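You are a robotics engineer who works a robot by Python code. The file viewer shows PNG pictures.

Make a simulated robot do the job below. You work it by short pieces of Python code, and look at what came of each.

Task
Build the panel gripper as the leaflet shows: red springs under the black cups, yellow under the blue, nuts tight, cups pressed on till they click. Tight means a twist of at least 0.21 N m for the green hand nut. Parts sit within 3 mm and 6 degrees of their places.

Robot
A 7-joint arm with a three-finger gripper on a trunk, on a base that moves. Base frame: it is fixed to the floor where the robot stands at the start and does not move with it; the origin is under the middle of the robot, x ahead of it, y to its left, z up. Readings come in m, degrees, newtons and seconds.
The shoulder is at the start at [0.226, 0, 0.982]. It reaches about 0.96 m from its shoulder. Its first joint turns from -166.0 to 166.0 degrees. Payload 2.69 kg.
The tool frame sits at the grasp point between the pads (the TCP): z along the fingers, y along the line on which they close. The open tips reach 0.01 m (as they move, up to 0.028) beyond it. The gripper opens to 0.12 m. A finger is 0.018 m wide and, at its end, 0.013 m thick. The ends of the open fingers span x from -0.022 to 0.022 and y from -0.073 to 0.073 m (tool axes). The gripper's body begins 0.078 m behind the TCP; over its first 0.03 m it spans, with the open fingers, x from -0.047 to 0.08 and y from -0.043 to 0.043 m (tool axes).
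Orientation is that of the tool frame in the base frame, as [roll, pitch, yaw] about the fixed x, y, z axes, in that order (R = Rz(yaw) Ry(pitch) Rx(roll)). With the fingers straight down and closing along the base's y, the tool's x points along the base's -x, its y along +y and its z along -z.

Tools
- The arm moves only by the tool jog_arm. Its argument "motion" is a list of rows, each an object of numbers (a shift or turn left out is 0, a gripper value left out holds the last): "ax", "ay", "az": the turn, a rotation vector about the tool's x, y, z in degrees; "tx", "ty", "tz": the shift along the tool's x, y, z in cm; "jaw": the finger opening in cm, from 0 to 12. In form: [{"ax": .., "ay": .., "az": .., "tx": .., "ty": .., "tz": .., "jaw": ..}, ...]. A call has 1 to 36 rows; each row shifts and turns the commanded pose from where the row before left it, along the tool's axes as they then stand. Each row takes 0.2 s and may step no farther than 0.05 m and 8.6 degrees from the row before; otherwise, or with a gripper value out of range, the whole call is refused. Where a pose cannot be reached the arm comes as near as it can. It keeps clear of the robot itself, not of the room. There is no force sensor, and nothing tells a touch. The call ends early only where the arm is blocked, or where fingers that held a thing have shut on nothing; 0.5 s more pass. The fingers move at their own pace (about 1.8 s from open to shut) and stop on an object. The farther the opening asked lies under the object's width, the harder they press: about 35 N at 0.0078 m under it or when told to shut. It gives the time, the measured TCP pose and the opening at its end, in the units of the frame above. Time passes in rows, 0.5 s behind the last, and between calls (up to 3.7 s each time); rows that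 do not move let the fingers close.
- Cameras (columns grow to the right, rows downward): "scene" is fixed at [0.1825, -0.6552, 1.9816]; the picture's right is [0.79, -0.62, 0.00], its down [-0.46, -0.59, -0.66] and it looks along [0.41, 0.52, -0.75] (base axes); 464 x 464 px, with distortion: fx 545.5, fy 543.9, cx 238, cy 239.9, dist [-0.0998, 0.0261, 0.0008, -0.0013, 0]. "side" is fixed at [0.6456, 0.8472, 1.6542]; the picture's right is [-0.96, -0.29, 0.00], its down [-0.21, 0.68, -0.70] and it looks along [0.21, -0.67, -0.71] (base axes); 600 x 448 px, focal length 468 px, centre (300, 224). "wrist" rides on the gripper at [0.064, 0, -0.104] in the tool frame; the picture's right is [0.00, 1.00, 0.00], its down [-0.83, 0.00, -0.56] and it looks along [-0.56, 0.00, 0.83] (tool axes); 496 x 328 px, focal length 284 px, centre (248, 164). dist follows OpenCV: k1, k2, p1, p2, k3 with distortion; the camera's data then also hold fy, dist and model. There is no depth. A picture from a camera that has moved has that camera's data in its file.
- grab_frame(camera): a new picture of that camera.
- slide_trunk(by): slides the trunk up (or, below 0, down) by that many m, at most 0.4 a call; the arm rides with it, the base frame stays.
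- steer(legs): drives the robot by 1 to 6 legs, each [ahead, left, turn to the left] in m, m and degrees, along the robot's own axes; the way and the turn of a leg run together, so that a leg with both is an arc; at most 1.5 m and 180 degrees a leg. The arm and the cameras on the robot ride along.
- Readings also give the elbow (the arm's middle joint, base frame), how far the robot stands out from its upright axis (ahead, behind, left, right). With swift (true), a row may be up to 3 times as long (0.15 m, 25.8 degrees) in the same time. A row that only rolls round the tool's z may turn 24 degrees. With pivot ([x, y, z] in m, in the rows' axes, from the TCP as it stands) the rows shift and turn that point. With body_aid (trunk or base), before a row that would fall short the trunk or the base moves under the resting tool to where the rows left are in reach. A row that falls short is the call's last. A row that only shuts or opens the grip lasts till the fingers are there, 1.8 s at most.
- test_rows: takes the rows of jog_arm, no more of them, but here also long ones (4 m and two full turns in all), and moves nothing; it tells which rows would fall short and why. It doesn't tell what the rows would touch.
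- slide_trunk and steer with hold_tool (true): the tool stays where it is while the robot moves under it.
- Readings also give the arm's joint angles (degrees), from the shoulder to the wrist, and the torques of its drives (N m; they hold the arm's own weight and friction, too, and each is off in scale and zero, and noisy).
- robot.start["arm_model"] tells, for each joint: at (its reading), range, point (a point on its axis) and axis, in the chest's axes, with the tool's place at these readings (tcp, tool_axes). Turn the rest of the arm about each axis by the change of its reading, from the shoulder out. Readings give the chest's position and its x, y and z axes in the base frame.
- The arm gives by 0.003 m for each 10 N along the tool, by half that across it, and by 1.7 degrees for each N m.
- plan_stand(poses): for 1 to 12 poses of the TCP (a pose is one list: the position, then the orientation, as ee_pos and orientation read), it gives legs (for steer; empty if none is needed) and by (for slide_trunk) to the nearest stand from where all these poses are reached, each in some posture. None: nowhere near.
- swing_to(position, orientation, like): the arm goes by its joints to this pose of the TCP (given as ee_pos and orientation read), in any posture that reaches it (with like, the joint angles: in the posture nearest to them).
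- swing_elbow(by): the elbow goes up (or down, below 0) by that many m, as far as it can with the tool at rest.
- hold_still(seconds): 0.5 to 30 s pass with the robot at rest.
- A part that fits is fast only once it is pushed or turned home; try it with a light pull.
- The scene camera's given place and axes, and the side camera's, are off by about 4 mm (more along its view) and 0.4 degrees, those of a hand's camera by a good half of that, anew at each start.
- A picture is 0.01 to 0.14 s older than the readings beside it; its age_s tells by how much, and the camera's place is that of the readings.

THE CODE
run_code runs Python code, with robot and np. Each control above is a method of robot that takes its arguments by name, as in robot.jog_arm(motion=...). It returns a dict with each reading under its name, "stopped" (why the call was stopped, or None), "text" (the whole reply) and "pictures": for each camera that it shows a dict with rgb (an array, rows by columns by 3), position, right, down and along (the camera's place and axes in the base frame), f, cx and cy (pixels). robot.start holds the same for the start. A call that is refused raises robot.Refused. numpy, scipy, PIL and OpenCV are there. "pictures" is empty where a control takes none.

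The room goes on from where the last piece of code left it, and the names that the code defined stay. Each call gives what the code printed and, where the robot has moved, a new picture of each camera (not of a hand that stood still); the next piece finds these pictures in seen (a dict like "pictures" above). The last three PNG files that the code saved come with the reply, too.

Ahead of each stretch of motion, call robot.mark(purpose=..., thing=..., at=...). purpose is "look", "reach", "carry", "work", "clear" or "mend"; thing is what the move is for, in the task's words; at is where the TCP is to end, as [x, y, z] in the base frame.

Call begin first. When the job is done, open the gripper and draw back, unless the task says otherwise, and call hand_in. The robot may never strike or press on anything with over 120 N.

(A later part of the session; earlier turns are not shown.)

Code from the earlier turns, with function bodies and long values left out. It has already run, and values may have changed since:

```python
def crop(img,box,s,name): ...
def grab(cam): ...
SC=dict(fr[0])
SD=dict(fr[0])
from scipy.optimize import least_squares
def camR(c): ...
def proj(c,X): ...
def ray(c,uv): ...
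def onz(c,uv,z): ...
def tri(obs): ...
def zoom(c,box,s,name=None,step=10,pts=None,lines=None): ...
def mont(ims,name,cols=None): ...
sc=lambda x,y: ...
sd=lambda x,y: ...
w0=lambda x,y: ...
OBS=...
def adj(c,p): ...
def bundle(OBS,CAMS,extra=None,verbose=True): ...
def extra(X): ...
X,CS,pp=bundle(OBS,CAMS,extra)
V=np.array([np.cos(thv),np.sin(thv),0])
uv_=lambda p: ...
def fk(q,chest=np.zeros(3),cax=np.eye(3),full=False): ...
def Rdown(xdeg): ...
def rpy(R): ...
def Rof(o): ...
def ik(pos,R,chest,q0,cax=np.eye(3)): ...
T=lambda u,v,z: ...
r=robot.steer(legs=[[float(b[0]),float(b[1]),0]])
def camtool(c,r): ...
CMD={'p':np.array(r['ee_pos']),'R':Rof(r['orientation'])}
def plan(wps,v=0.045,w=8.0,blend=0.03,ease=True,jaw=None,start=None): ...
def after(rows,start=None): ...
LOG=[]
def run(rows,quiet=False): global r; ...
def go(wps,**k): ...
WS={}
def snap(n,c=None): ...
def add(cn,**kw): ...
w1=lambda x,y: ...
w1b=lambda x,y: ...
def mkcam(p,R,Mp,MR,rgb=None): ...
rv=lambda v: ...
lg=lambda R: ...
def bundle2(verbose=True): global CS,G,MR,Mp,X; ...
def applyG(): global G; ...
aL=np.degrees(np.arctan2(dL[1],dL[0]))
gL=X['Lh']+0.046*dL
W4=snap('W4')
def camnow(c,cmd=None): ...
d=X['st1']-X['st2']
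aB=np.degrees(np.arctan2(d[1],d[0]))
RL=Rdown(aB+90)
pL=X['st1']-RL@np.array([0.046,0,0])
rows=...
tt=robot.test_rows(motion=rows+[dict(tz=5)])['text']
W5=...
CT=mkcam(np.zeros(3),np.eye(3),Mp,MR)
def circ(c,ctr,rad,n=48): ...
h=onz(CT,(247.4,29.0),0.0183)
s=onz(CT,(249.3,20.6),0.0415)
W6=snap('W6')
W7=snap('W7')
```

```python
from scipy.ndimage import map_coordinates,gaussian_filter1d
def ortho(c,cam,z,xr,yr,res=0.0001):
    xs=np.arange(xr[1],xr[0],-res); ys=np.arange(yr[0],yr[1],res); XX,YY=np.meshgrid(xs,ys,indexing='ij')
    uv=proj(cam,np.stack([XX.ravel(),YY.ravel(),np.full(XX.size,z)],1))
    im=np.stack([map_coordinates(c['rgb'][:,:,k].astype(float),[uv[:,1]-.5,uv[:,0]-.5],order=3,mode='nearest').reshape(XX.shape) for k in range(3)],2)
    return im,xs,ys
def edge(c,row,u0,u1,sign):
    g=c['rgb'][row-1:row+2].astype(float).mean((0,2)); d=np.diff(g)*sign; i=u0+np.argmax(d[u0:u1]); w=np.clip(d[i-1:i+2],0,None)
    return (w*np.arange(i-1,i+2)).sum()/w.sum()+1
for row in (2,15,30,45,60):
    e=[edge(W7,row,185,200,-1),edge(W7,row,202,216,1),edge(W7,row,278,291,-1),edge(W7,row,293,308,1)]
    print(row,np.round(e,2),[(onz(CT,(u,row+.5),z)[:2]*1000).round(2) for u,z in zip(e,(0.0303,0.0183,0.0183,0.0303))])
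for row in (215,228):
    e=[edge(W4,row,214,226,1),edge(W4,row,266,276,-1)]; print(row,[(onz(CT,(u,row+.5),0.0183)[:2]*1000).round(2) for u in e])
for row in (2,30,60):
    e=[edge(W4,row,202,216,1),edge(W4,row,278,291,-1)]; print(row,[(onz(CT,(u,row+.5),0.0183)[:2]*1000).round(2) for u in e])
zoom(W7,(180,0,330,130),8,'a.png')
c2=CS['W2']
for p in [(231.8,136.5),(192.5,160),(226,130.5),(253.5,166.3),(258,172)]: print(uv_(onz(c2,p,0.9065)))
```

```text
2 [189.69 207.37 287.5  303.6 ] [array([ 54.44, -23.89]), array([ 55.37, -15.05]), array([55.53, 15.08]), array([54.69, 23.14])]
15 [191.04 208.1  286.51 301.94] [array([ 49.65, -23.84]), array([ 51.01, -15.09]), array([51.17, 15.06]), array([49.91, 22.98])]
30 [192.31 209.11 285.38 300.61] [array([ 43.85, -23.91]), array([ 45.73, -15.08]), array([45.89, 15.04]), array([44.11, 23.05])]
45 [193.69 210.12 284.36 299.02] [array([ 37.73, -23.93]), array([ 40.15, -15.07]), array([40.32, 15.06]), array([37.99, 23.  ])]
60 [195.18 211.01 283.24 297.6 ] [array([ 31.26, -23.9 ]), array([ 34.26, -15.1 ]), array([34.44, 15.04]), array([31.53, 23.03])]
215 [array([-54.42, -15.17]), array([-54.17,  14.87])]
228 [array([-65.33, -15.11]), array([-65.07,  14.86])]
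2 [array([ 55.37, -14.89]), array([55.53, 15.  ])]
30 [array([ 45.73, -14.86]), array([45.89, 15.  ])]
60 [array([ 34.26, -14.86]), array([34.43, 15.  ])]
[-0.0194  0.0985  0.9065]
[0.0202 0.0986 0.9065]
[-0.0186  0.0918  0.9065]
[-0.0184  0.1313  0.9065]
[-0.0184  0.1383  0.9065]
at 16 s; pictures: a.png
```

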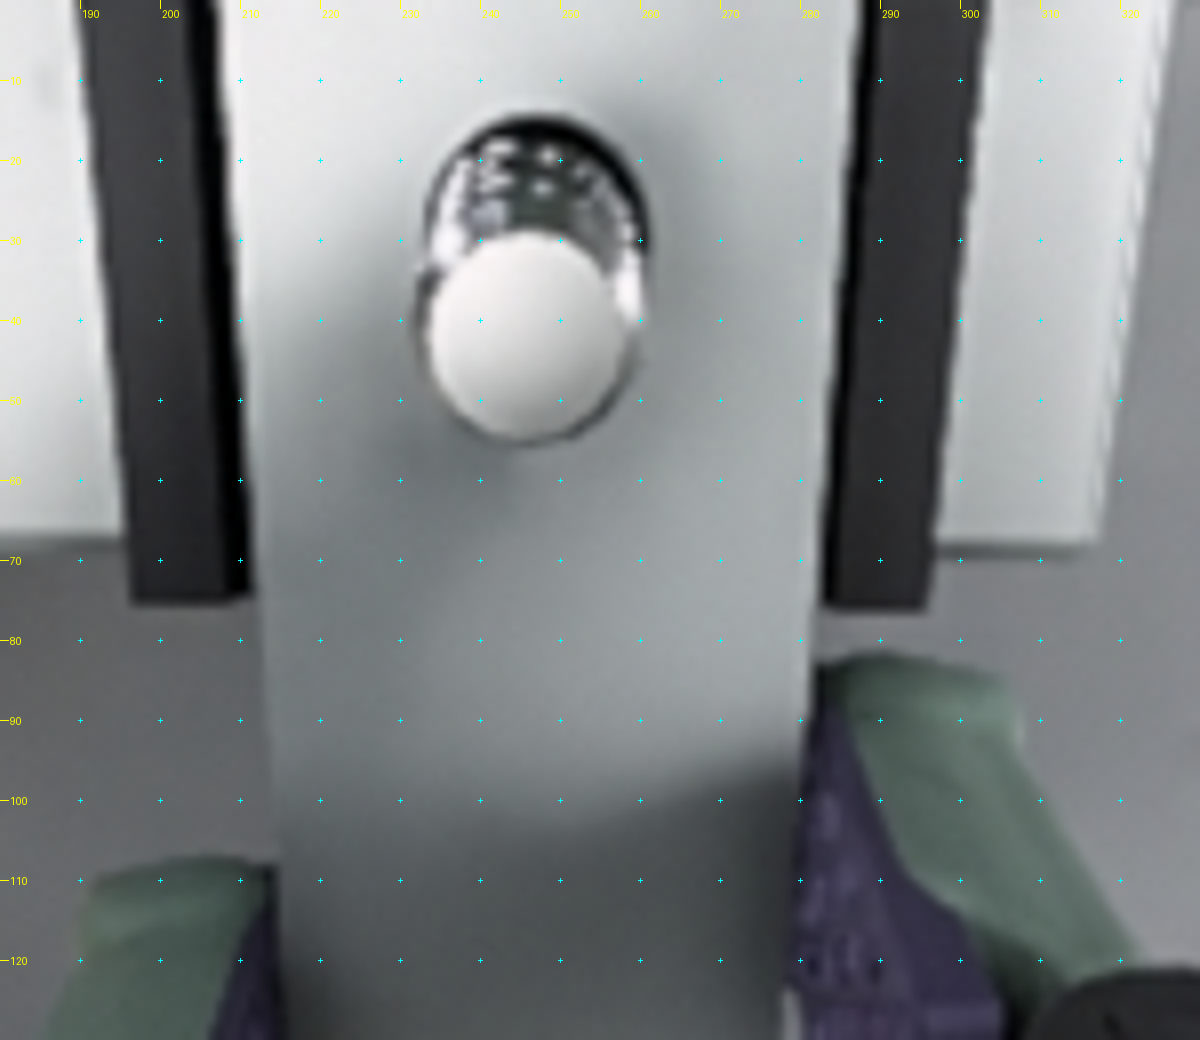

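```python
mont([zoom(w,(80,0,330,90),5.5) for w in (W5,W6,W7)],'a.png',1)
mont([zoom(w,(385,160,485,275),4.5) for w in (W5,W6,W7)]+[zoom(w,(140,160,240,275),4.5) for w in (W5,W6,W7)],'b.png',3)
s2=grab('scene'); s3=grab('side')
mont([zoom(SC,(222,180,272,230),13),zoom(s2,(222,180,272,230),13),zoom(SD,(262,218,312,268),13),zoom(s3,(262,218,312,268),13)],'c.png',2)
```

```text
at 16 s; pictures: a.png, b.png, c.png
```

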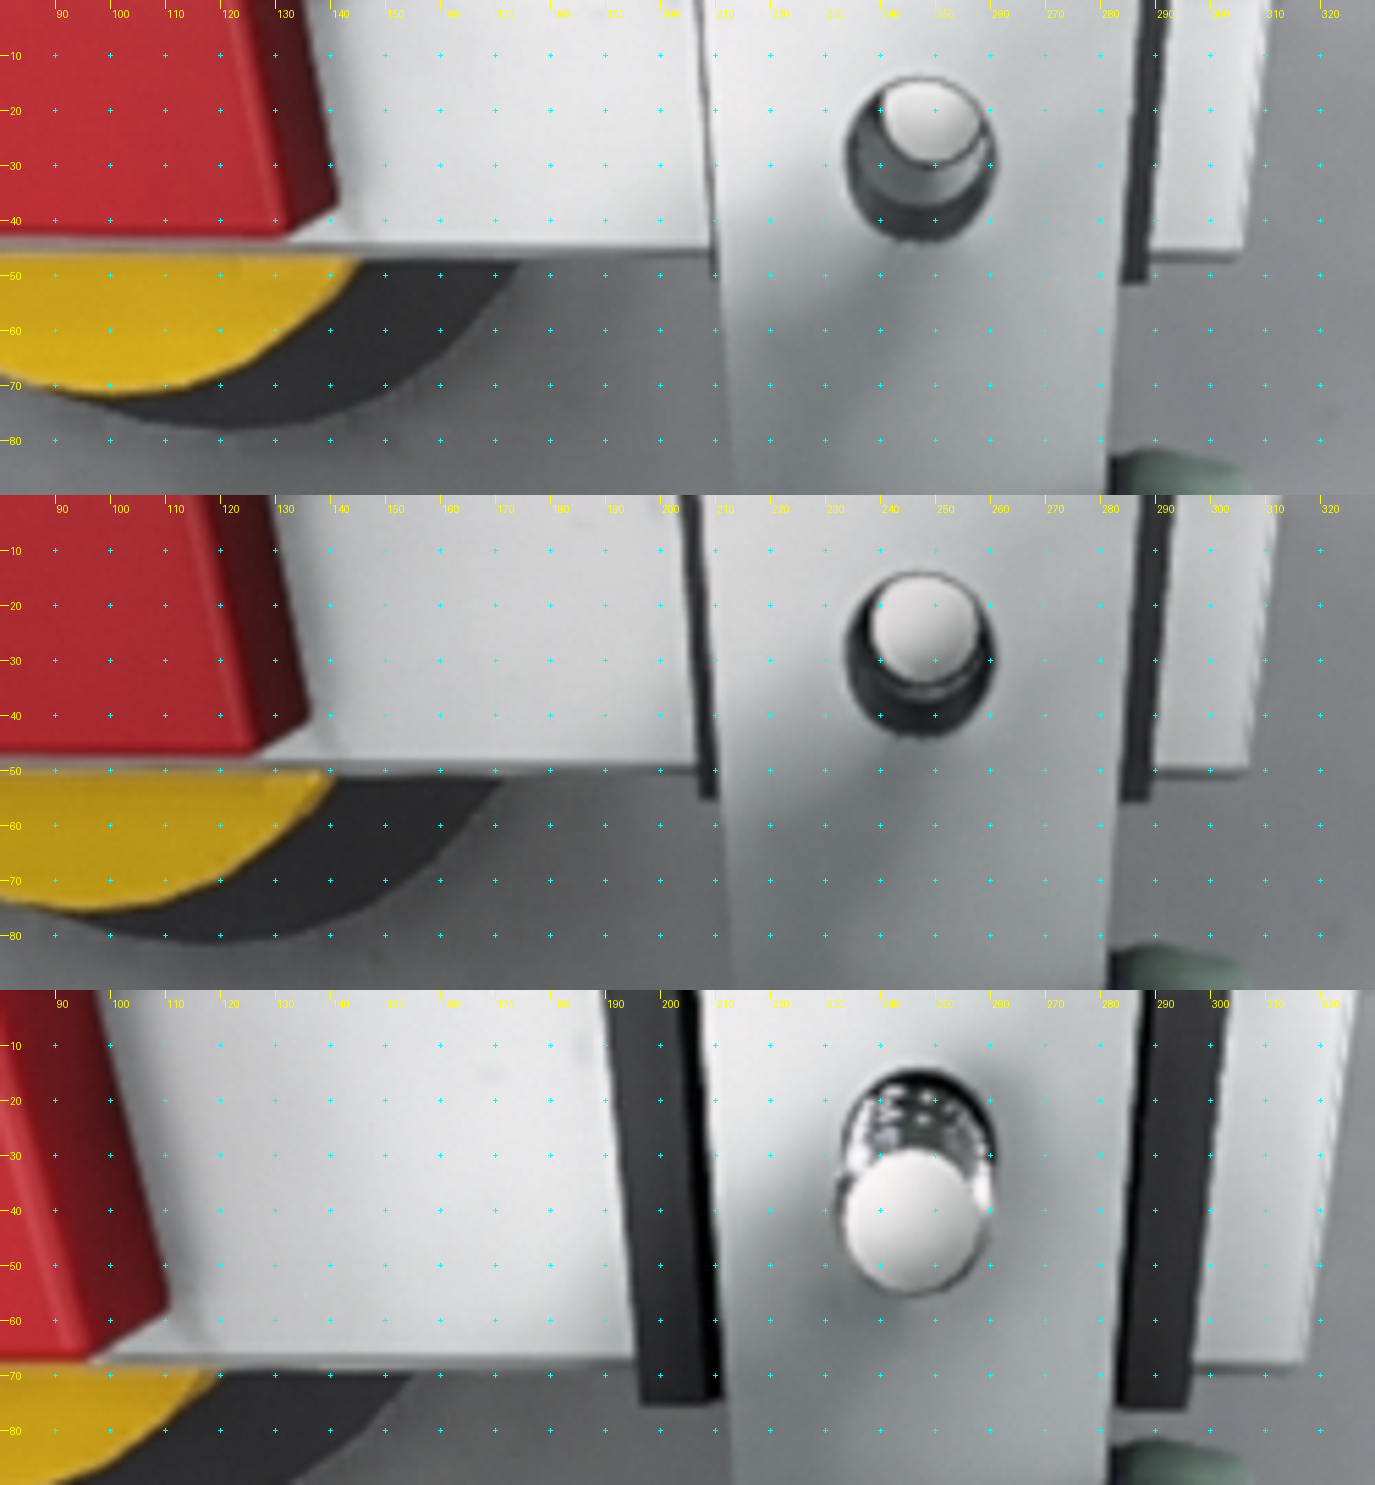

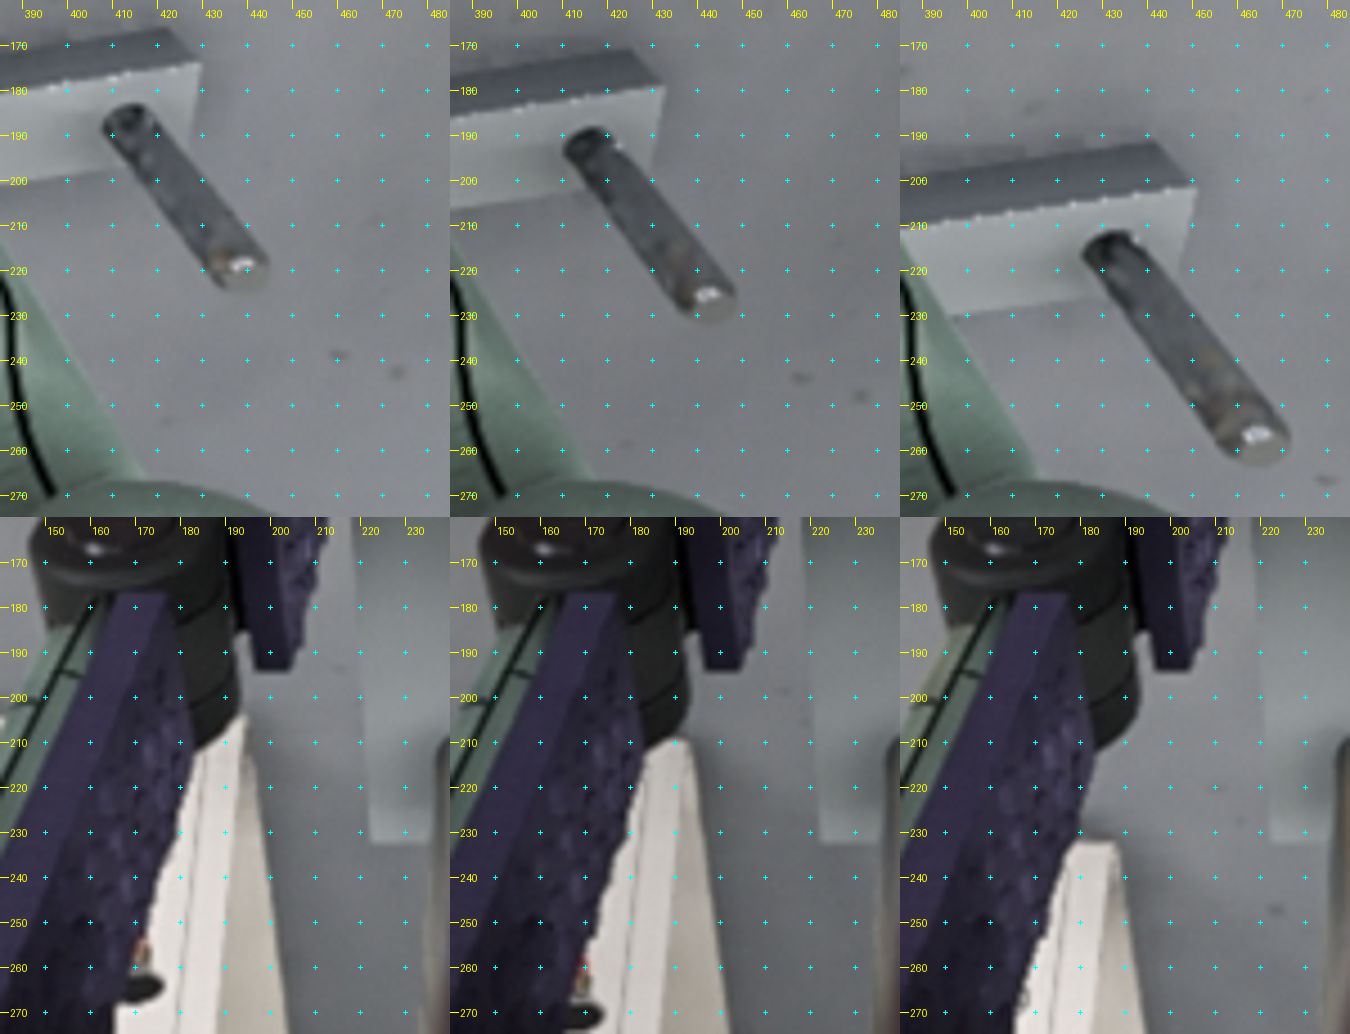

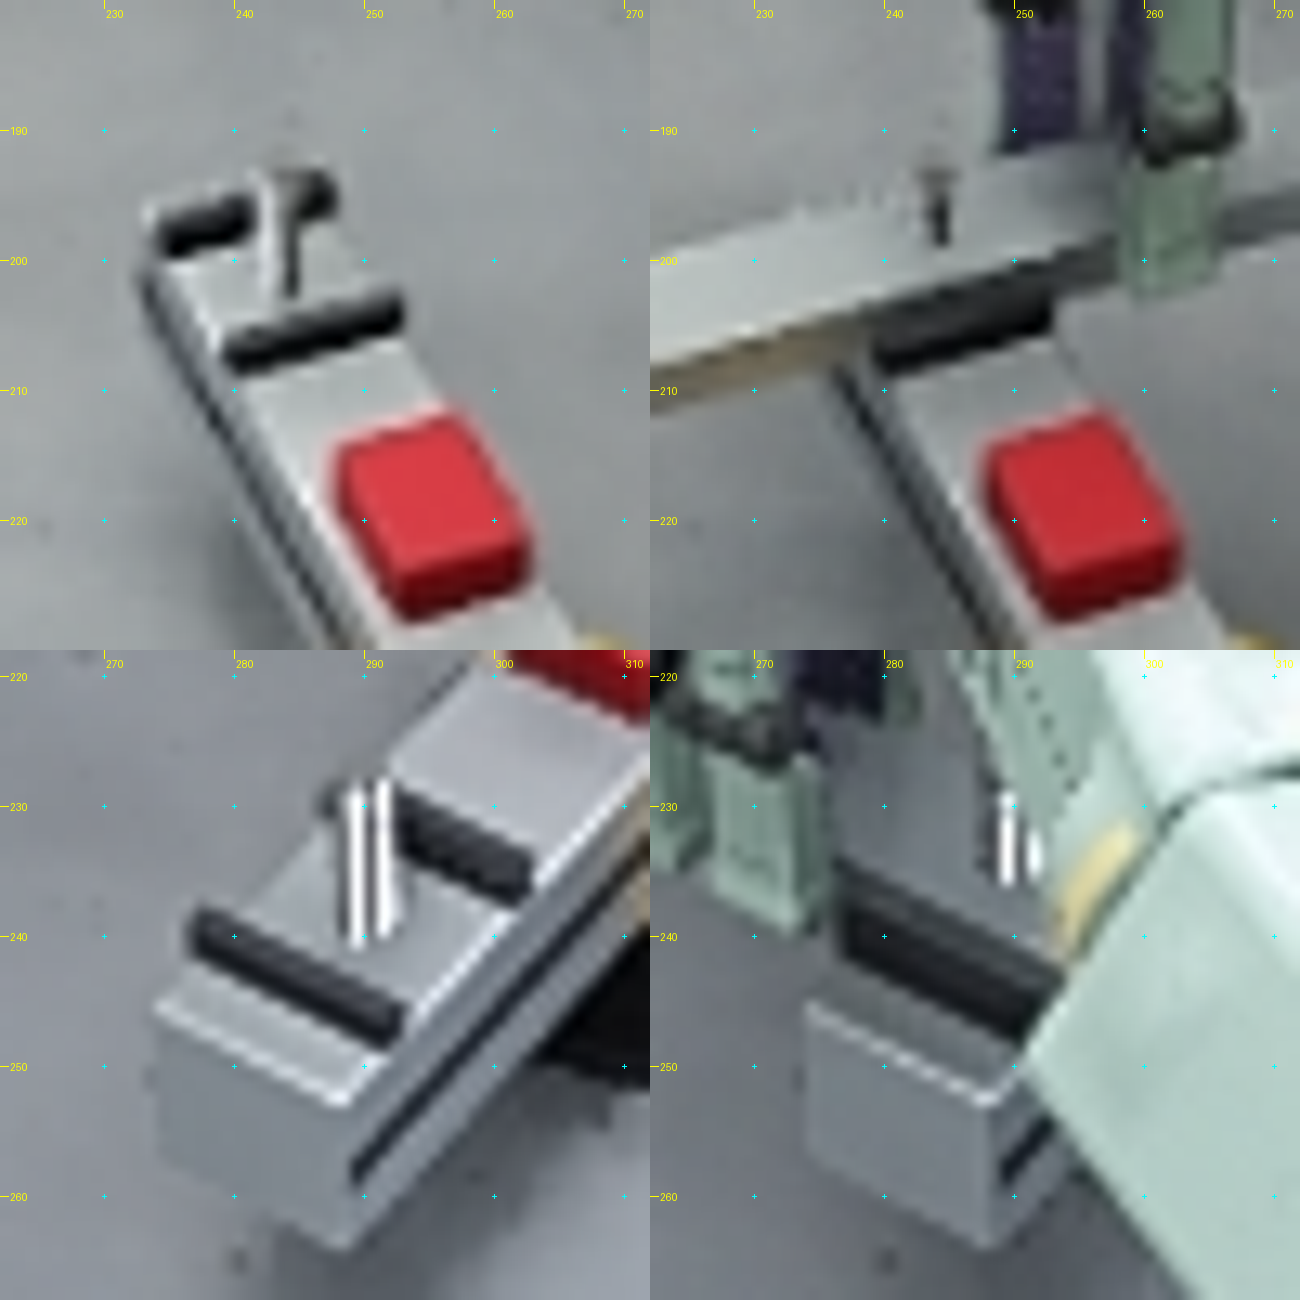

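```python
add('W5',bc3=(306.3,45.8),rb1=(141.8,37.0),rib1=(288.5,51.7),Sc1=(430,173.8),Sp1=(438.8,220.5),st1=(249.3,20.6))
add('W6',bc3=(307.3,50.2),rb1=(136.8,40.8),rib1=(288.8,56.0),rib2=(207.0,55.5),Sc1=(432.8,179.0),Sp1=(442.4,227.3),st1=(247.9,23.5),lf=(192,209))
add('W7',bc3=(317.5,68.3),rb1=(111.1,58.0),rib1=(295.8,76.6),rib2=(196.4,75.6),Sc1=(451,201.3),Sp1=(464.5,258.5),st1=(245.9,42.0),lf=(187,232.3))
add('SC',lf=(320.5,216.5)); add('SD',lf=(234,209.5))
add('W2',rib1=(219,193))
WS['W7']['cmd0']=WS['W7']['cmd']; WS['W7']['cmd']=None; L7=LOG.pop()
bundle2()
for k in ['st1','st2','bc2','bc3','rb1','rib1','rib2','Sc1','Sp1','lf','Lh']: print(k,X[k],uv_(X[k]),[np.round(proj(CS[c],X[k])[0]-uv,1) for c,uv in OBS[k].items()])
for w in ('W5','W6','W7'):
    p,R=CS[w]['tool']; print(w,p,rpy(R),{k:((R.T@(X[k]-p))*1000).round(1) for k in ('st1','bc3','rb1','rib1','rib2')})
for c,rr in LOG+[L7]:
    p,R=fk(rr['joint angles'],np.array(rr['chest position']),np.array(rr['chest axes'])); print(((p-c['p'])*1000).round(1),((np.array(rr['ee_pos'])-c['p'])*1000).round(1))
```

```text
cost 69.21455218160385 439 187
SC [-0.5977  2.1327  2.9558] [ 0.1509 -0.1837 -0.2449]
SD [ 0.2632 -2.4886  1.8519] [ 0.2134 -0.1138  0.0417]
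mount [ 1.9746  0.8434 -1.9836] [0.0509 0.1287 0.0972]
G [ 0.0039 -1.217  -0.1612] [-0.0133 -0.0153  0.0365]
Mp [ 0.0646  0.0005 -0.1052] MR vs nominal [ 0.0191 -0.0487  0.3078] given [ 0.0626 -0.0004 -0.1032] [-0.0323 -0.1773  0.2106] tip 0.02663884013323268
W2 vs given cam [-0.2 -0.8  0. ] [-0.09  0.    0.05] vs cmd (array([-0.5,  1.1, -0.6]), array([-0.06,  0.08, -0.1 ])) rms 0.22
W3 vs given cam [-1.1 -0.7 -0.1] [-0.06 -0.05 -0.04] vs cmd (array([0.6, 0.9, 0.2]), array([ 0.07, -0.09,  0.05])) rms 0.14
W0 vs given cam [ 0.3 -0.1 -0. ] [0.03 0.03 0.01] vs cmd None rms 0.14
W1 vs given cam [ 1.   0.2 -0.4] [ 0.03  0.04 -0.07] vs cmd (array([-0.3, -0.3,  0.5]), array([-0.05, -0.06,  0.01])) rms 0.13
W5 vs given cam [ 0.5  1.6 -0.3] [ 0.01  0.06 -0.07] vs cmd (array([ 0.2, -0.6, -0.4]), array([-0.01, -0.02,  0.2 ])) rms 0.24
W6 vs given cam [-0.3  0.4  1.3] [ 0.03 -0.01  0.02] vs cmd (array([-0.1, -0.6,  0.2]), array([ 0.01, -0.01,  0.28])) rms 0.27
W7 vs given cam [ 0.1 -0.   0.2] [ 0.02 -0.03 -0.09] vs cmd None rms 0.11
st1 [0.869  0.1888 0.9392] [0.0002 0.1131 0.9392] [array([ 0. , -0.8]), array([-0.9, -1. ]), array([-0.1, -0.1]), array([ 0.1, -0.4]), array([0.1, 0.3]), array([-0.1,  0. ])]
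st2 [ 0.8019 -0.0313  0.9392] [-0.0016 -0.117   0.9392] [array([ 0.1, -0.3]), array([-0.1,  0.1]), array([-0., -0.])]
bc2 [0.8601 0.2273 0.9018] [-0.0192  0.1475  0.9018] [array([ 0.2, -0.2]), array([-0.3, -0.2])]
bc3 [0.8966 0.2166 0.9016] [0.0189 0.1476 0.9016] [array([0.1, 0.3]), array([-0.1,  0.1]), array([-0.2,  0.3]), array([-0.1, -0.2]), array([ 0. , -0.1])]
rb1 [0.8638 0.126  0.9078] [0.0131 0.0514 0.9078] [array([0.4, 0.2]), array([-0.4, -0.2]), array([ 0., -0.])]
rib1 [0.8945 0.2049 0.9114] [0.0201 0.1358 0.9114] [array([-0.2,  0.1]), array([0. , 0.1]), array([-0., -0.]), array([0.5, 0. ])]
rib2 [0.8814 0.1612 0.911 ] [0.02   0.0902 0.911 ] [array([-0.2, -0.1]), array([0.2, 0.1])]
Sc1 [1.0796 0.331  0.8345] [0.1618 0.3093 0.8345] [array([ 0. , -0.6]), array([ 0. , -0.1]), array([-0.2, -0.1]), array([ 0.1, -0.2]), array([0. , 0.1])]
Sp1 [1.0921 0.3134 0.8876] [0.1788 0.296  0.8876] [array([-0.2, -0.1]), array([ 0.1, -0.3]), array([-0. , -0.1]), array([0.2, 0. ]), array([-0. ,  0.3])]
lf [1.0593 0.0633 0.8228] [0.2184 0.0469 0.8228] [array([0.4, 0.7]), array([-0.1, -0.2]), array([0.1, 0.1]), array([0.6, 0. ])]
Lh [0.7962 0.4506 0.8345] [-0.1439  0.3434  0.8345] [array([0.1, 0.2]), array([-0., -0.]), array([ 0.4, -0. ]), array([-0.1,  0. ])]
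W5 [0.9135 0.1746 0.9794] [-179.9826    0.0385  163.3668] {'st1': array([46.8,  0.9, 40.2]), 'bc3': array([28.3, 35.4, 77.8]), 'rb1': array([ 33.8, -60.8,  71.6]), 'rib1': array([27. , 23.7, 68. ]), 'rib2': array([ 27. , -22. ,  68.4])}
W6 [0.9134 0.1753 0.971 ] [179.9933   0.0195 163.442 ] {'st1': array([46.4,  0.3, 31.8]), 'bc3': array([27.8, 34.8, 69.4]), 'rb1': array([ 33.5, -61.5,  63.2]), 'rib1': array([26.6, 23. , 59.6]), 'rib2': array([ 26.6, -22.7,  60. ])}
W7 [0.9125 0.1763 0.9371] [-179.9712   -0.1337  163.4356] {'st1': array([45.3, -0.4, -2. ]), 'bc3': array([26.6, 34.1, 35.5]), 'rb1': array([ 32.3, -62.1,  29.3]), 'rib1': array([25.4, 22.3, 25.8]), 'rib2': array([ 25.4, -23.3,  26.1])}
[ 0.1 -2.1  1.4] [ 0.6 -1.1  1.2]
[-0.8 -0.5 -0.9] [-1.4 -0.2 -0.8]
[ 0.2  0.2 -1.1] [ 0.8  0.5 -0.3]
[ 0.  -0.6  0.8] [ 0.1 -1.3  1.1]
[ 0.1 -3.1 -1.4] [ 0.3 -2.6 -0.9]
[-0.5 -3.2 -0.1] [-0.6 -2.9 -0.6]
[-1.5 -2.   4.5] [-1.4 -2.7  5.6]
at 16 s; pictures: none, as the robot has not moved
```

```python
def zat(c,xy,uv):
    s=least_squares(lambda z:proj(c,[xy[0],xy[1],z[0]])[0]-uv,[0.85]); return s.x[0],s.fun.round(1)
print(X['Sc1'][2],zat(CS['W7'],X['Sc1'],(442,191.5)),zat(CS['W6'],X['Sc1'],(425.5,170.6)),zat(CS['W5'],X['Sc1'],(422.7,166)))
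p=onz(CS['W2'],(415.2,130.3),X['Lh'][2]); print(zat(CS['W2'],p,(407.5,124.3)))
```

```text
0.8344982047590334 (np.float64(0.8193431241907422), array([ 0.1, -0.1])) (np.float64(0.8193505964071887), array([ 0., -0.])) (np.float64(0.819570176290185), array([ 0.1, -0.1]))
(np.float64(0.8185271486001747), array([ 0.6, -0.6]))
at 16 s; pictures: none, as the robot has not moved
```

```python
applyG()
dS=X['Sp1']-X['Sp2']; aS=np.degrees(np.arctan2(dS[1],dS[0])); dS[2]=0; print(np.linalg.norm(dS),aS); dS/=np.linalg.norm(dS)
gS=X['Sh']+0.046*dS; gS[2]=0.851
fl=lambda p:[float(a) for a in p]
Z=lambda p,z:np.array([p[0],p[1],z])
robot.mark(purpose='clear',thing='long cross arm',at=fl(Z(CMD['p'],1.015)))
r0=[dict(tz=-0.45),dict(jaw=4.8)]
r0+=plan([(Z(CMD['p'],1.012),CMD['R'])],v=0.035,start=after(r0))
run(r0); W8=snap('W8')
rows=plan([(T(0.14,0.235,1.005),Rdown(240)),(Z(gS,0.955),Rdown(aS+180)),(Z(gS,0.895),Rdown(aS+180),0.03)],blend=0.03)
tt=robot.test_rows(motion=rows+[dict(tz=4.4)])['text']; print(len(rows),tt)
if 'every row' in tt:
    robot.mark(purpose='reach',thing='short cross arm',at=fl(gS))
    run(rows); W9=snap('W9')
    zoom(W9,(0,0,496,328),2.8,'a.png',step=20,pts=proj(camnow(W9),np.array(list(X.values()))))
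zoom(W8,(0,0,496,328),2.8,'b.png',step=20,pts=proj(camnow(W8),np.array(list(X.values()))))
```

```text
0.12308146136071857 85.33286085460091
t 18.0 stop None uvz [0.0467 0.113  1.0128] err mm [-0.  -0.5  0.8] deg [-0.08  0.04  0.04] open 0.0476 
   q [-59.1, 111.2, 66.9, 99.9, 63.8, 107.3, 146.6] tq [1.42, 15.87, -8.95, -3.54, 0.01, 0.04, -0.01] chest [0.3706, 0.1538, 0.9842]
W8 cam in tool(read) [ 0.0626  0.     -0.1033] (cmd) [ 0.0625 -0.0003 -0.1041] regrab diff [0. 0. 0.]
16 every row is in reach
t 21.6 stop None uvz [0.1845 0.2814 0.8961] err mm [ 1.5 -0.4  1.1] deg [-0.11 -0.09  0.07] open 0.0476 
   q [-45.3, 108.1, 94.9, 60.7, 71.8, 94.6, 78.3] tq [0.57, 23.36, -8.68, -2.71, -0.06, -0.02, 0.01] chest [0.37, 0.1532, 0.9814]
W9 cam in tool(read) [ 0.0637 -0.0005 -0.1039] (cmd) [ 0.0638 -0.0019 -0.1051] regrab diff [0. 0. 0.]
at 22 s; pictures: scene, wrist, side, a.png, b.png
```

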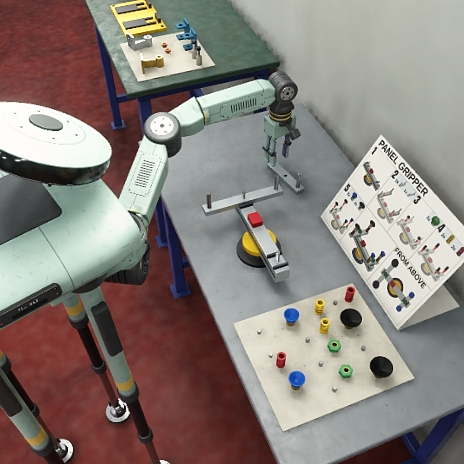

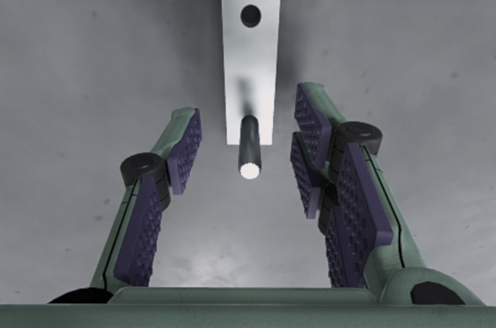

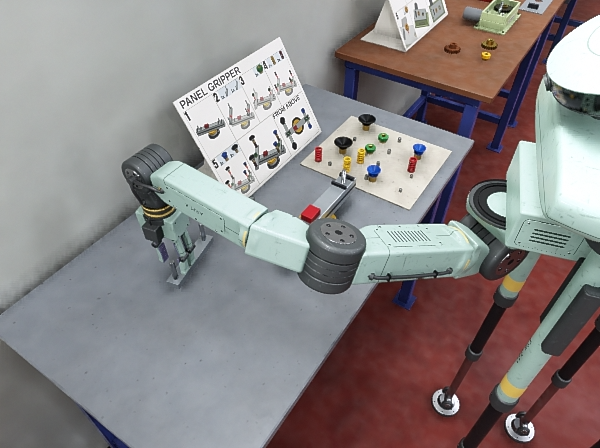

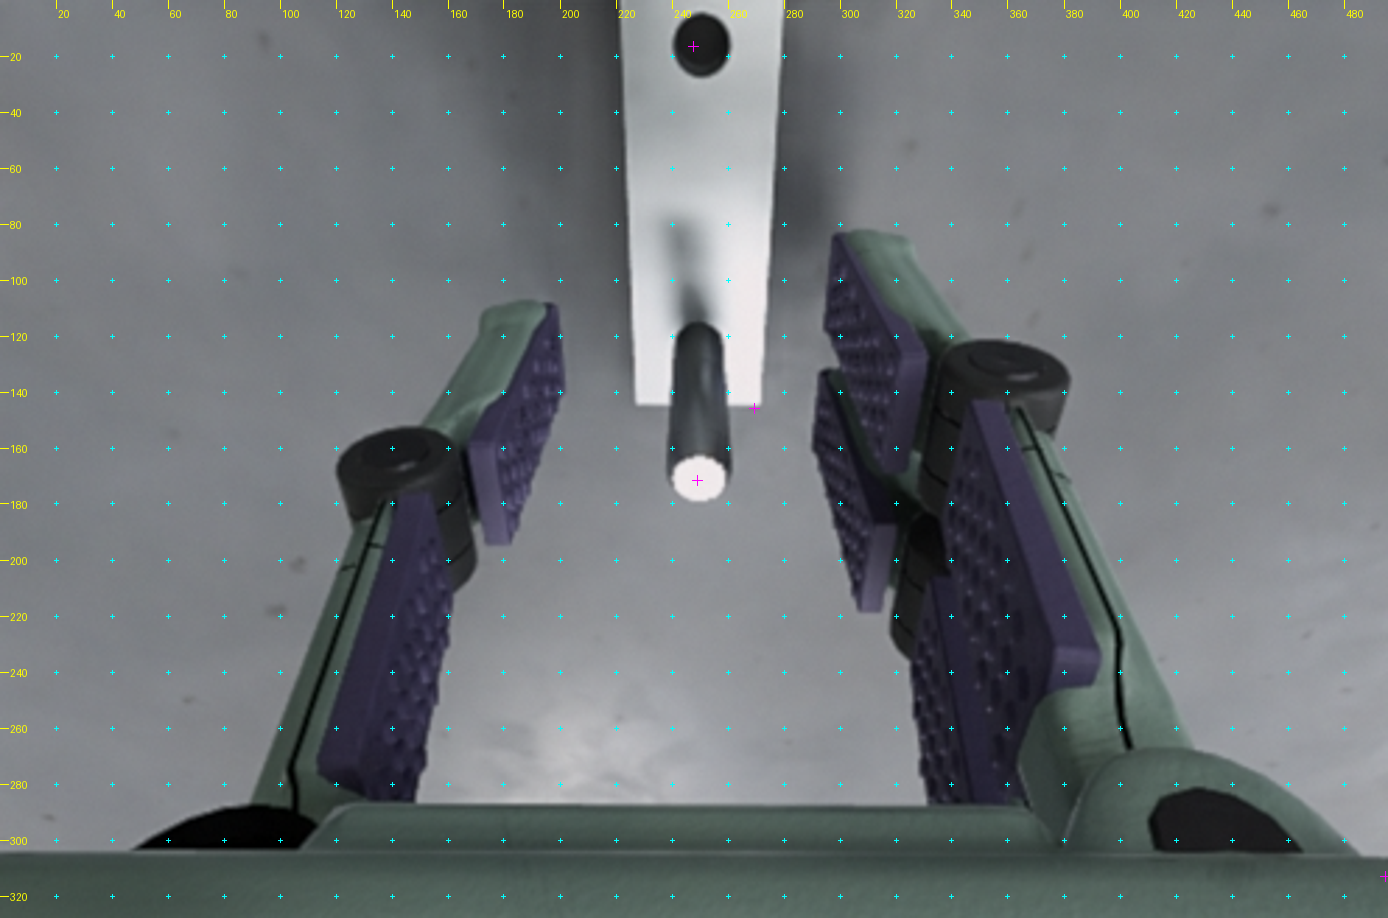

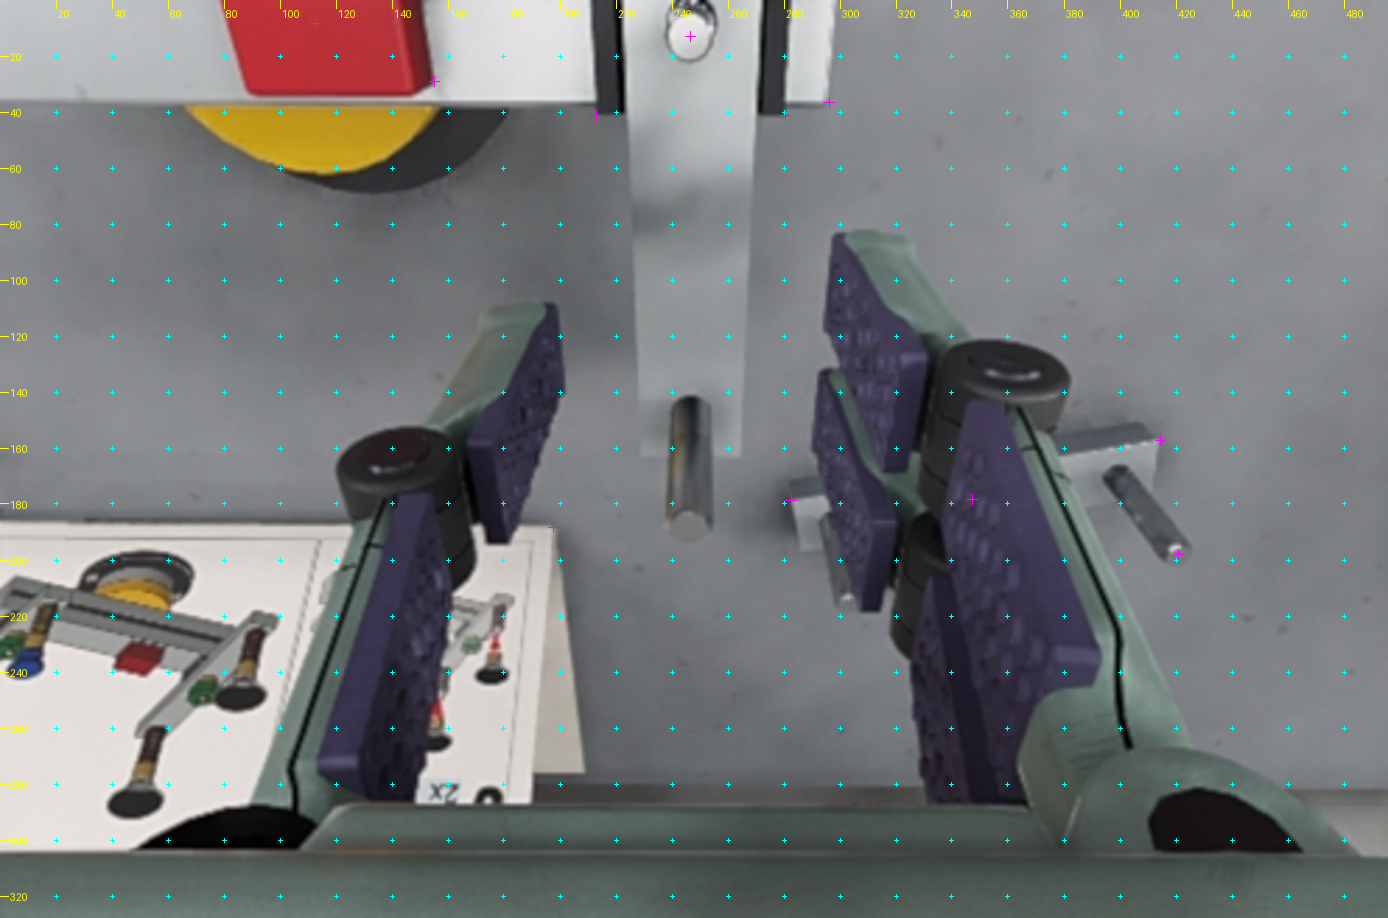

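```python
a=onz(CT,(250.6,16.2),0.061); b=onz(CT,(249.5,144.7),0.061); print(a,b)
dyaw=np.degrees(np.arctan2(a[1]-b[1],a[0]-b[0])); print(dyaw)
RS=CMD['R']@rv([0,0,np.radians(dyaw)]); gS=Z(CMD['p']+CMD['R']@a-RS@np.array([0.046,0,0]),0.851)
run(plan([(gS,RS)],v=0.02,jaw=4.2)+[dict(jaw=1.8)]); W10=snap('W10')
d=X['st1']-X['st2']; aB=np.degrees(np.arctan2(d[1],d[0])); print(aB)
RL=Rdown(163.3); pS=Z(X['st2']-RL@np.array([0.046,0,0]),0.939+0.033+0.008)
rows=plan([(gS+[0,0,0.05],RS,0.03),(T(0.165,0.26,1.025),Rdown(255)),(T(0.10,0.07,1.03),Rdown(205)),(Z(pS,1.02),RL),(pS,RL,0.02)],blend=0.035)
tt=robot.test_rows(motion=rows+[dict(tz=5)])['text']; print(len(rows),tt)
if 'every row' in tt and abs(r['opening']-0.03)<0.002:
    robot.mark(purpose='carry',thing='short cross arm',at=fl(Z(pS,0.935)))
    run(rows); W11=snap('W11')
    zoom(W11,(0,0,496,328),2.8,'a.png',step=20,pts=proj(camnow(W11),np.array(list(X.values()))))
    mont([zoom(W10,(222,5,272,55),12),zoom(W11,(222,5,272,55),12,pts=proj(camnow(W11),X['st2']))],'b.png')
```

```text
[0.0461 0.0015 0.061 ] [-0.0307  0.0015  0.061 ]
-0.028778539823797297
t 23.6 stop None uvz [0.1838 0.2807 0.8535] err mm [ 2.1 -0.9  2.5] deg [-0.1   0.01  0.04] open 0.0301 
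   q [-46.5, 105.1, 96.4, 64.1, 73.6, 90.9, 76.7] tq [1.05, 23.1, -8.52, -2.46, 0.0, -0.21, -0.06] chest [0.37, 0.1532, 0.9814]
W10 cam in tool(read) [ 0.0634 -0.0003 -0.1029] (cmd) [ 0.0639 -0.0024 -0.1055] regrab diff [0. 0. 0.]
73.04444324847435
19 every row is in reach
t 27.8 stop None uvz [ 0.0431 -0.1185  0.9801] err mm [-1.6 -1.   0.1] deg [ 0.13 -0.25  0.  ] open 0.0301 
   q [-34.1, 115.2, 71.5, 107.6, 60.4, 98.3, 115.9] tq [0.39, 14.15, -9.38, -4.87, -0.12, -0.01, 0.01] chest [0.3702, 0.1531, 0.9809]
W11 cam in tool(read) [ 0.0632  0.0019 -0.102 ] (cmd) [ 0.0648  0.0001 -0.1019] regrab diff [0. 0. 0.]
at 28 s; pictures: scene, wrist, side, a.png, b.png
```

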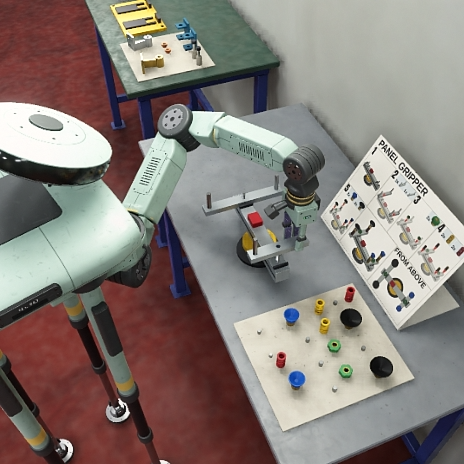

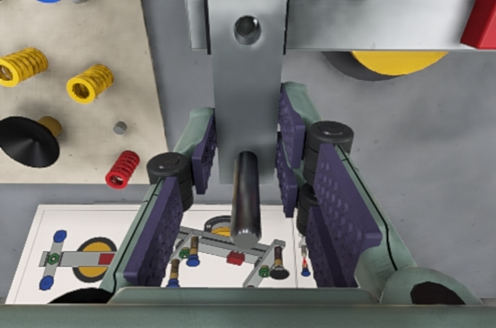

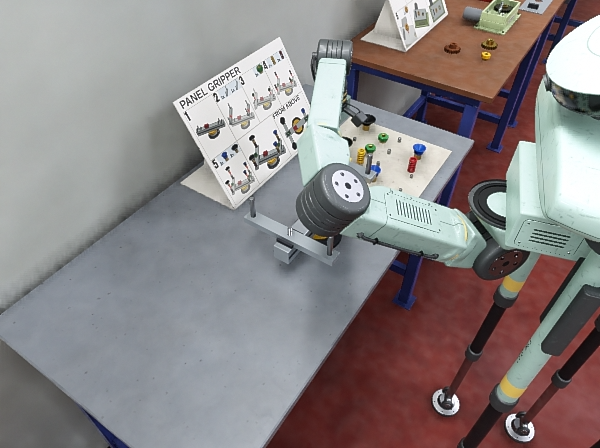

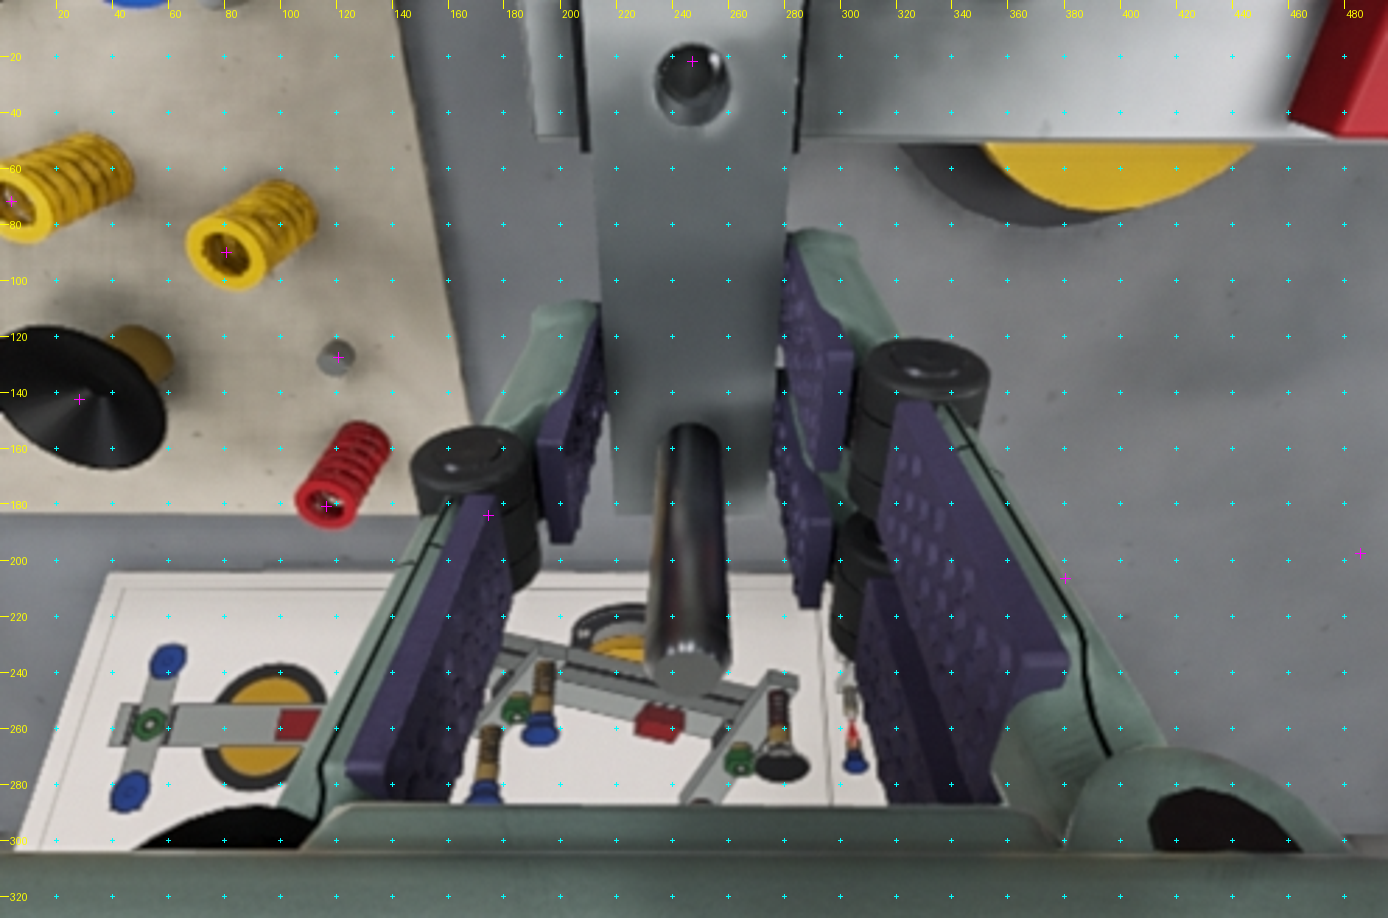

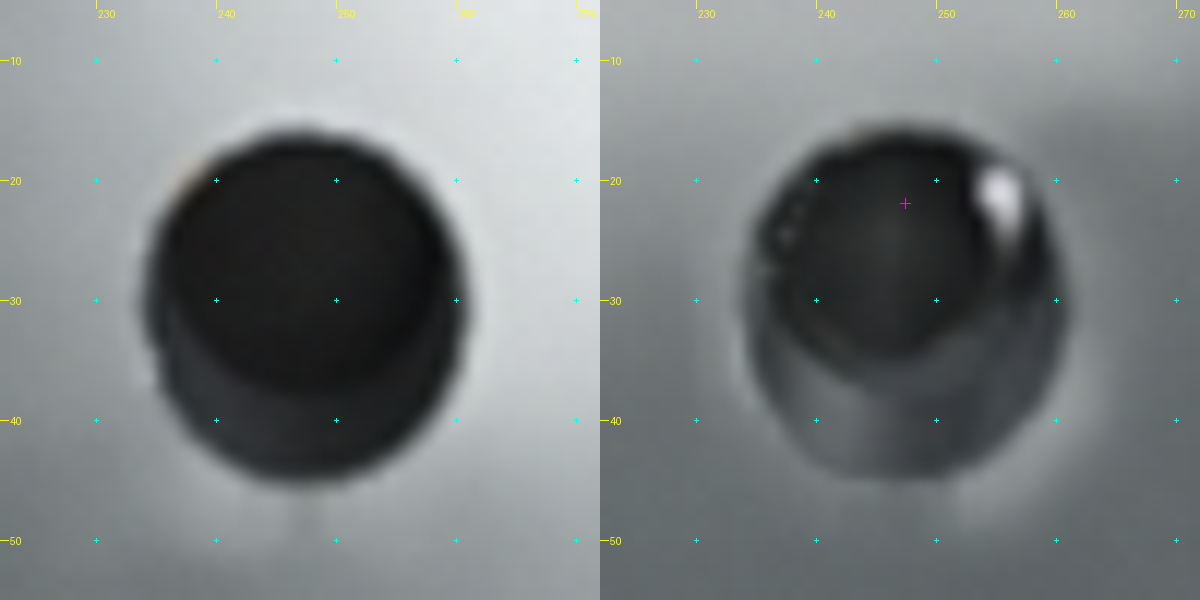

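```python
def stretch(c,lo,hi): 
    d=dict(c); d['rgb']=np.clip((c['rgb'].astype(float)-lo)/(hi-lo)*255,0,255).astype(np.uint8); return d
ys=[]
for row in (5,20,35,44):
    e=[edge(W11,row,200,210,-1),edge(W11,row,284,294,1)]; y=[onz(CT,(u,row+.5),0.069)[:2]*1000 for u in e]; print(row,np.round(e,2),y[0].round(2),y[1].round(2),(y[0][1]+y[1][1])/2,y[1][1]-y[0][1])
for row in (5,20,35,44):
    e=[edge(W6,row,200,210,-1),edge(W6,row,286,297,1)]; y=[onz(CT,(u,row+.5),0.0598)[:2]*1000 for u in e]; print(row,np.round(e,2),y[0].round(2),y[1].round(2),(y[0][1]+y[1][1])/2,y[1][1]-y[0][1])
h=onz(CT,(247.5,30.0),0.0178); print(h)
for p in [(207.8,54.5),(285.8,55)]: print(onz(CT,p,0.069)+[0.0198,0,0])
print(onz(CT,(245.7,24.5),0.041))
print(onz(CT,(300,50.3),0.078),onz(CT,(490,51.5),0.078))
mont([zoom(stretch(W11,0,130),(185,0,310,65),10,lines=[circ(CT,h,0.0055),circ(CT,[h[0],h[1],0.041],0.004)]),zoom(W11,(185,0,310,65),10)],'a.png',1)
```

```text
5 [203.98 289.05] [ 50.19 -23.45] [50.43 22.01] -0.7214655841336821 45.45306677675469
20 [205.19 287.83] [ 42.98 -23.37] [43.23 21.95] -0.7127530673105973 45.32211810106863
35 [206.22 286.73] [ 35.38 -23.39] [35.63 21.96] -0.7147292558568417 45.349751444019226
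44 [206.89 286.3 ] [ 30.61 -23.37] [30.87 22.1 ] -0.6361410022510032 45.46943518261379
5 [203.98 293.18] [ 50.95 -22.17] [51.19 22.96] 0.3921126955101837 45.13291077160417
20 [205.01 291.82] [ 44.12 -22.19] [44.37 22.89] 0.34901102229439296 45.080194091979436
35 [206.06 290.65] [ 36.92 -22.2 ] [37.18 22.92] 0.3563145659783462 45.120431207018555
44 [206.45 289.74] [ 32.41 -22.34] [32.67 22.82] 0.24201405976139867 45.16237343415845
[0.0461 0.0001 0.0178]
[ 0.0449 -0.0233  0.069 ]
[0.0449 0.0223 0.069 ]
[ 0.0449 -0.0009  0.041 ]
[0.0259 0.0318 0.078 ] [0.0258 0.1474 0.078 ]
at 28 s; pictures: a.png
```

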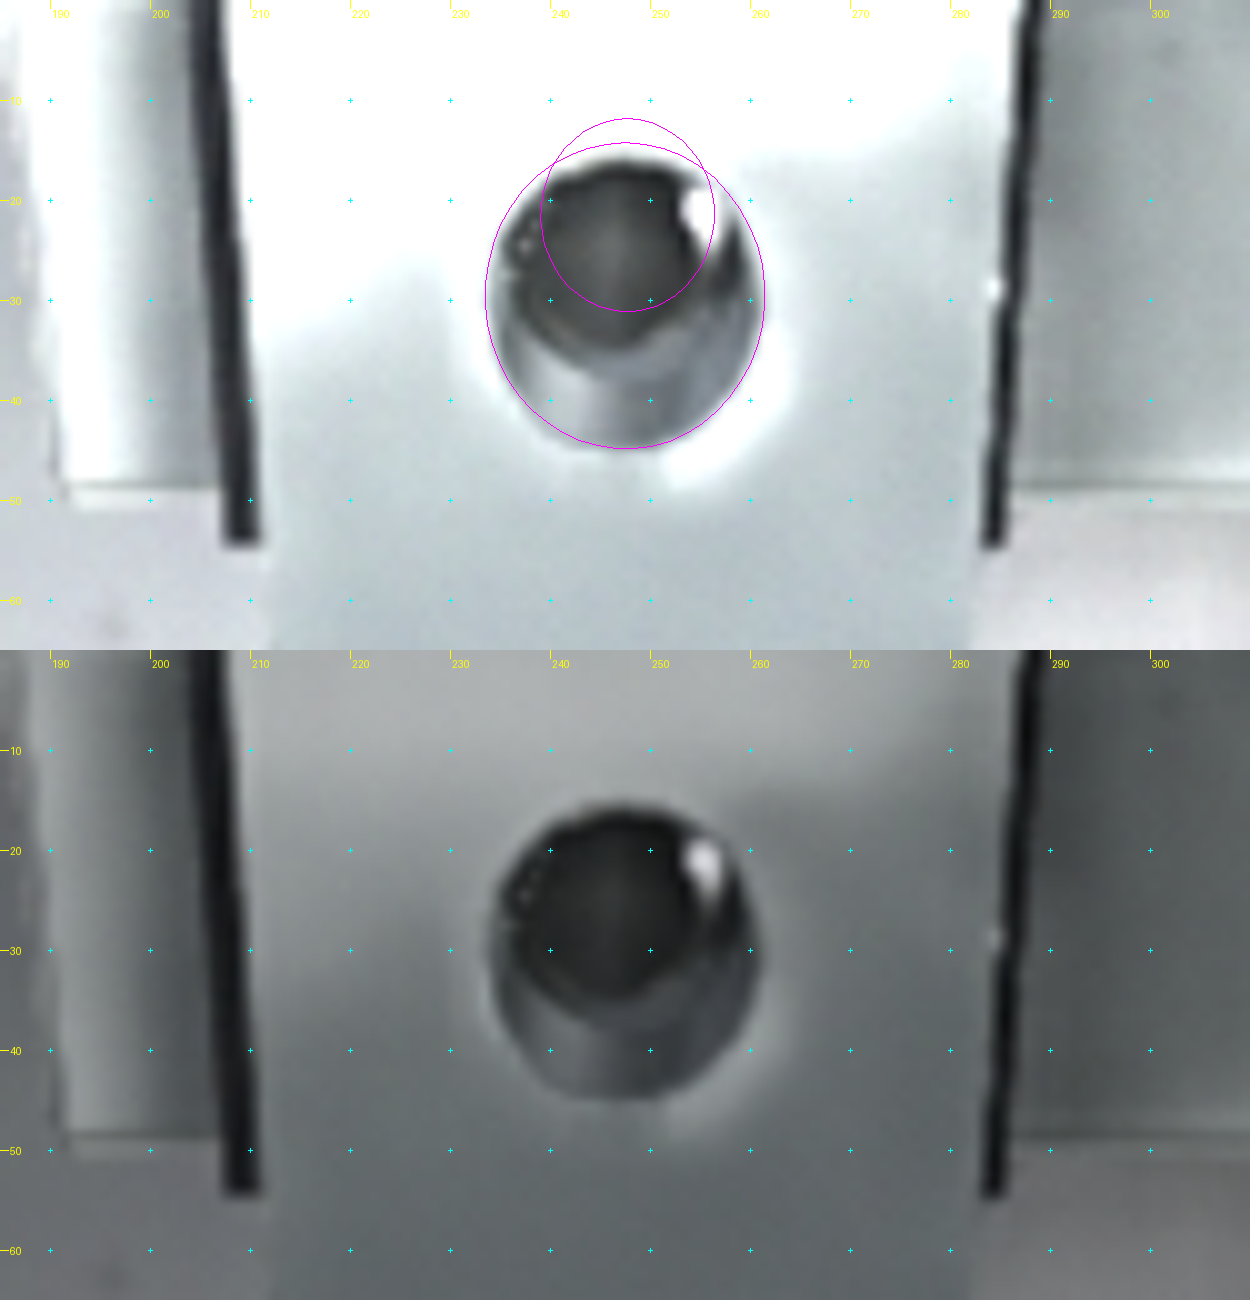

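```python
run([dict(tx=-0.12,ty=-0.08,tz=0.3),dict(tz=0.3),dict(tz=0.4),dict(tz=0.8),dict(tz=1.0),dict(tz=0.8),dict(tz=0.5),dict(tz=0.3)])
W12=snap('W12')
zoom(W12,(0,0,496,328),2.8,'a.png',step=20)
for W_ in (W7,W12):
  for row in (15,45):
    e=[edge(W_,row,185,200,-1),edge(W_,row,293,308,1)]; y=[onz(CT,(u,row+.5),0.026)[:2]*1000 for u in e]; print(row,np.round(e,2),(y[0][1]+y[1][1])/2,y[1][1]-y[0][1])
```

```text
t 29.8 stop None uvz [ 0.0439 -0.1182  0.939 ] err mm [-1.7  0.2  3. ] deg [ 0.16 -0.15  0.  ] open 0.0301 
   q [-34.1, 112.3, 75.1, 111.3, 64.1, 94.8, 114.6] tq [0.28, 14.56, -9.77, -4.15, 0.19, -0.17, -0.11] chest [0.3701, 0.1532, 0.981]
W12 cam in tool(read) [ 0.0619  0.0014 -0.1024] (cmd) [ 0.0638  0.0007 -0.1053] regrab diff [0. 0. 0.]
15 [191.04 301.94] -0.3954613297827603 45.32645584233484
45 [193.69 299.02] -0.42930524856959096 45.43615030634029
15 [192.24 302.98] 0.06335228727493103 45.26280701096555
45 [195.06 299.78] 0.029994851677610512 45.17116099550949
at 30 s; pictures: scene, wrist, side, a.png
```

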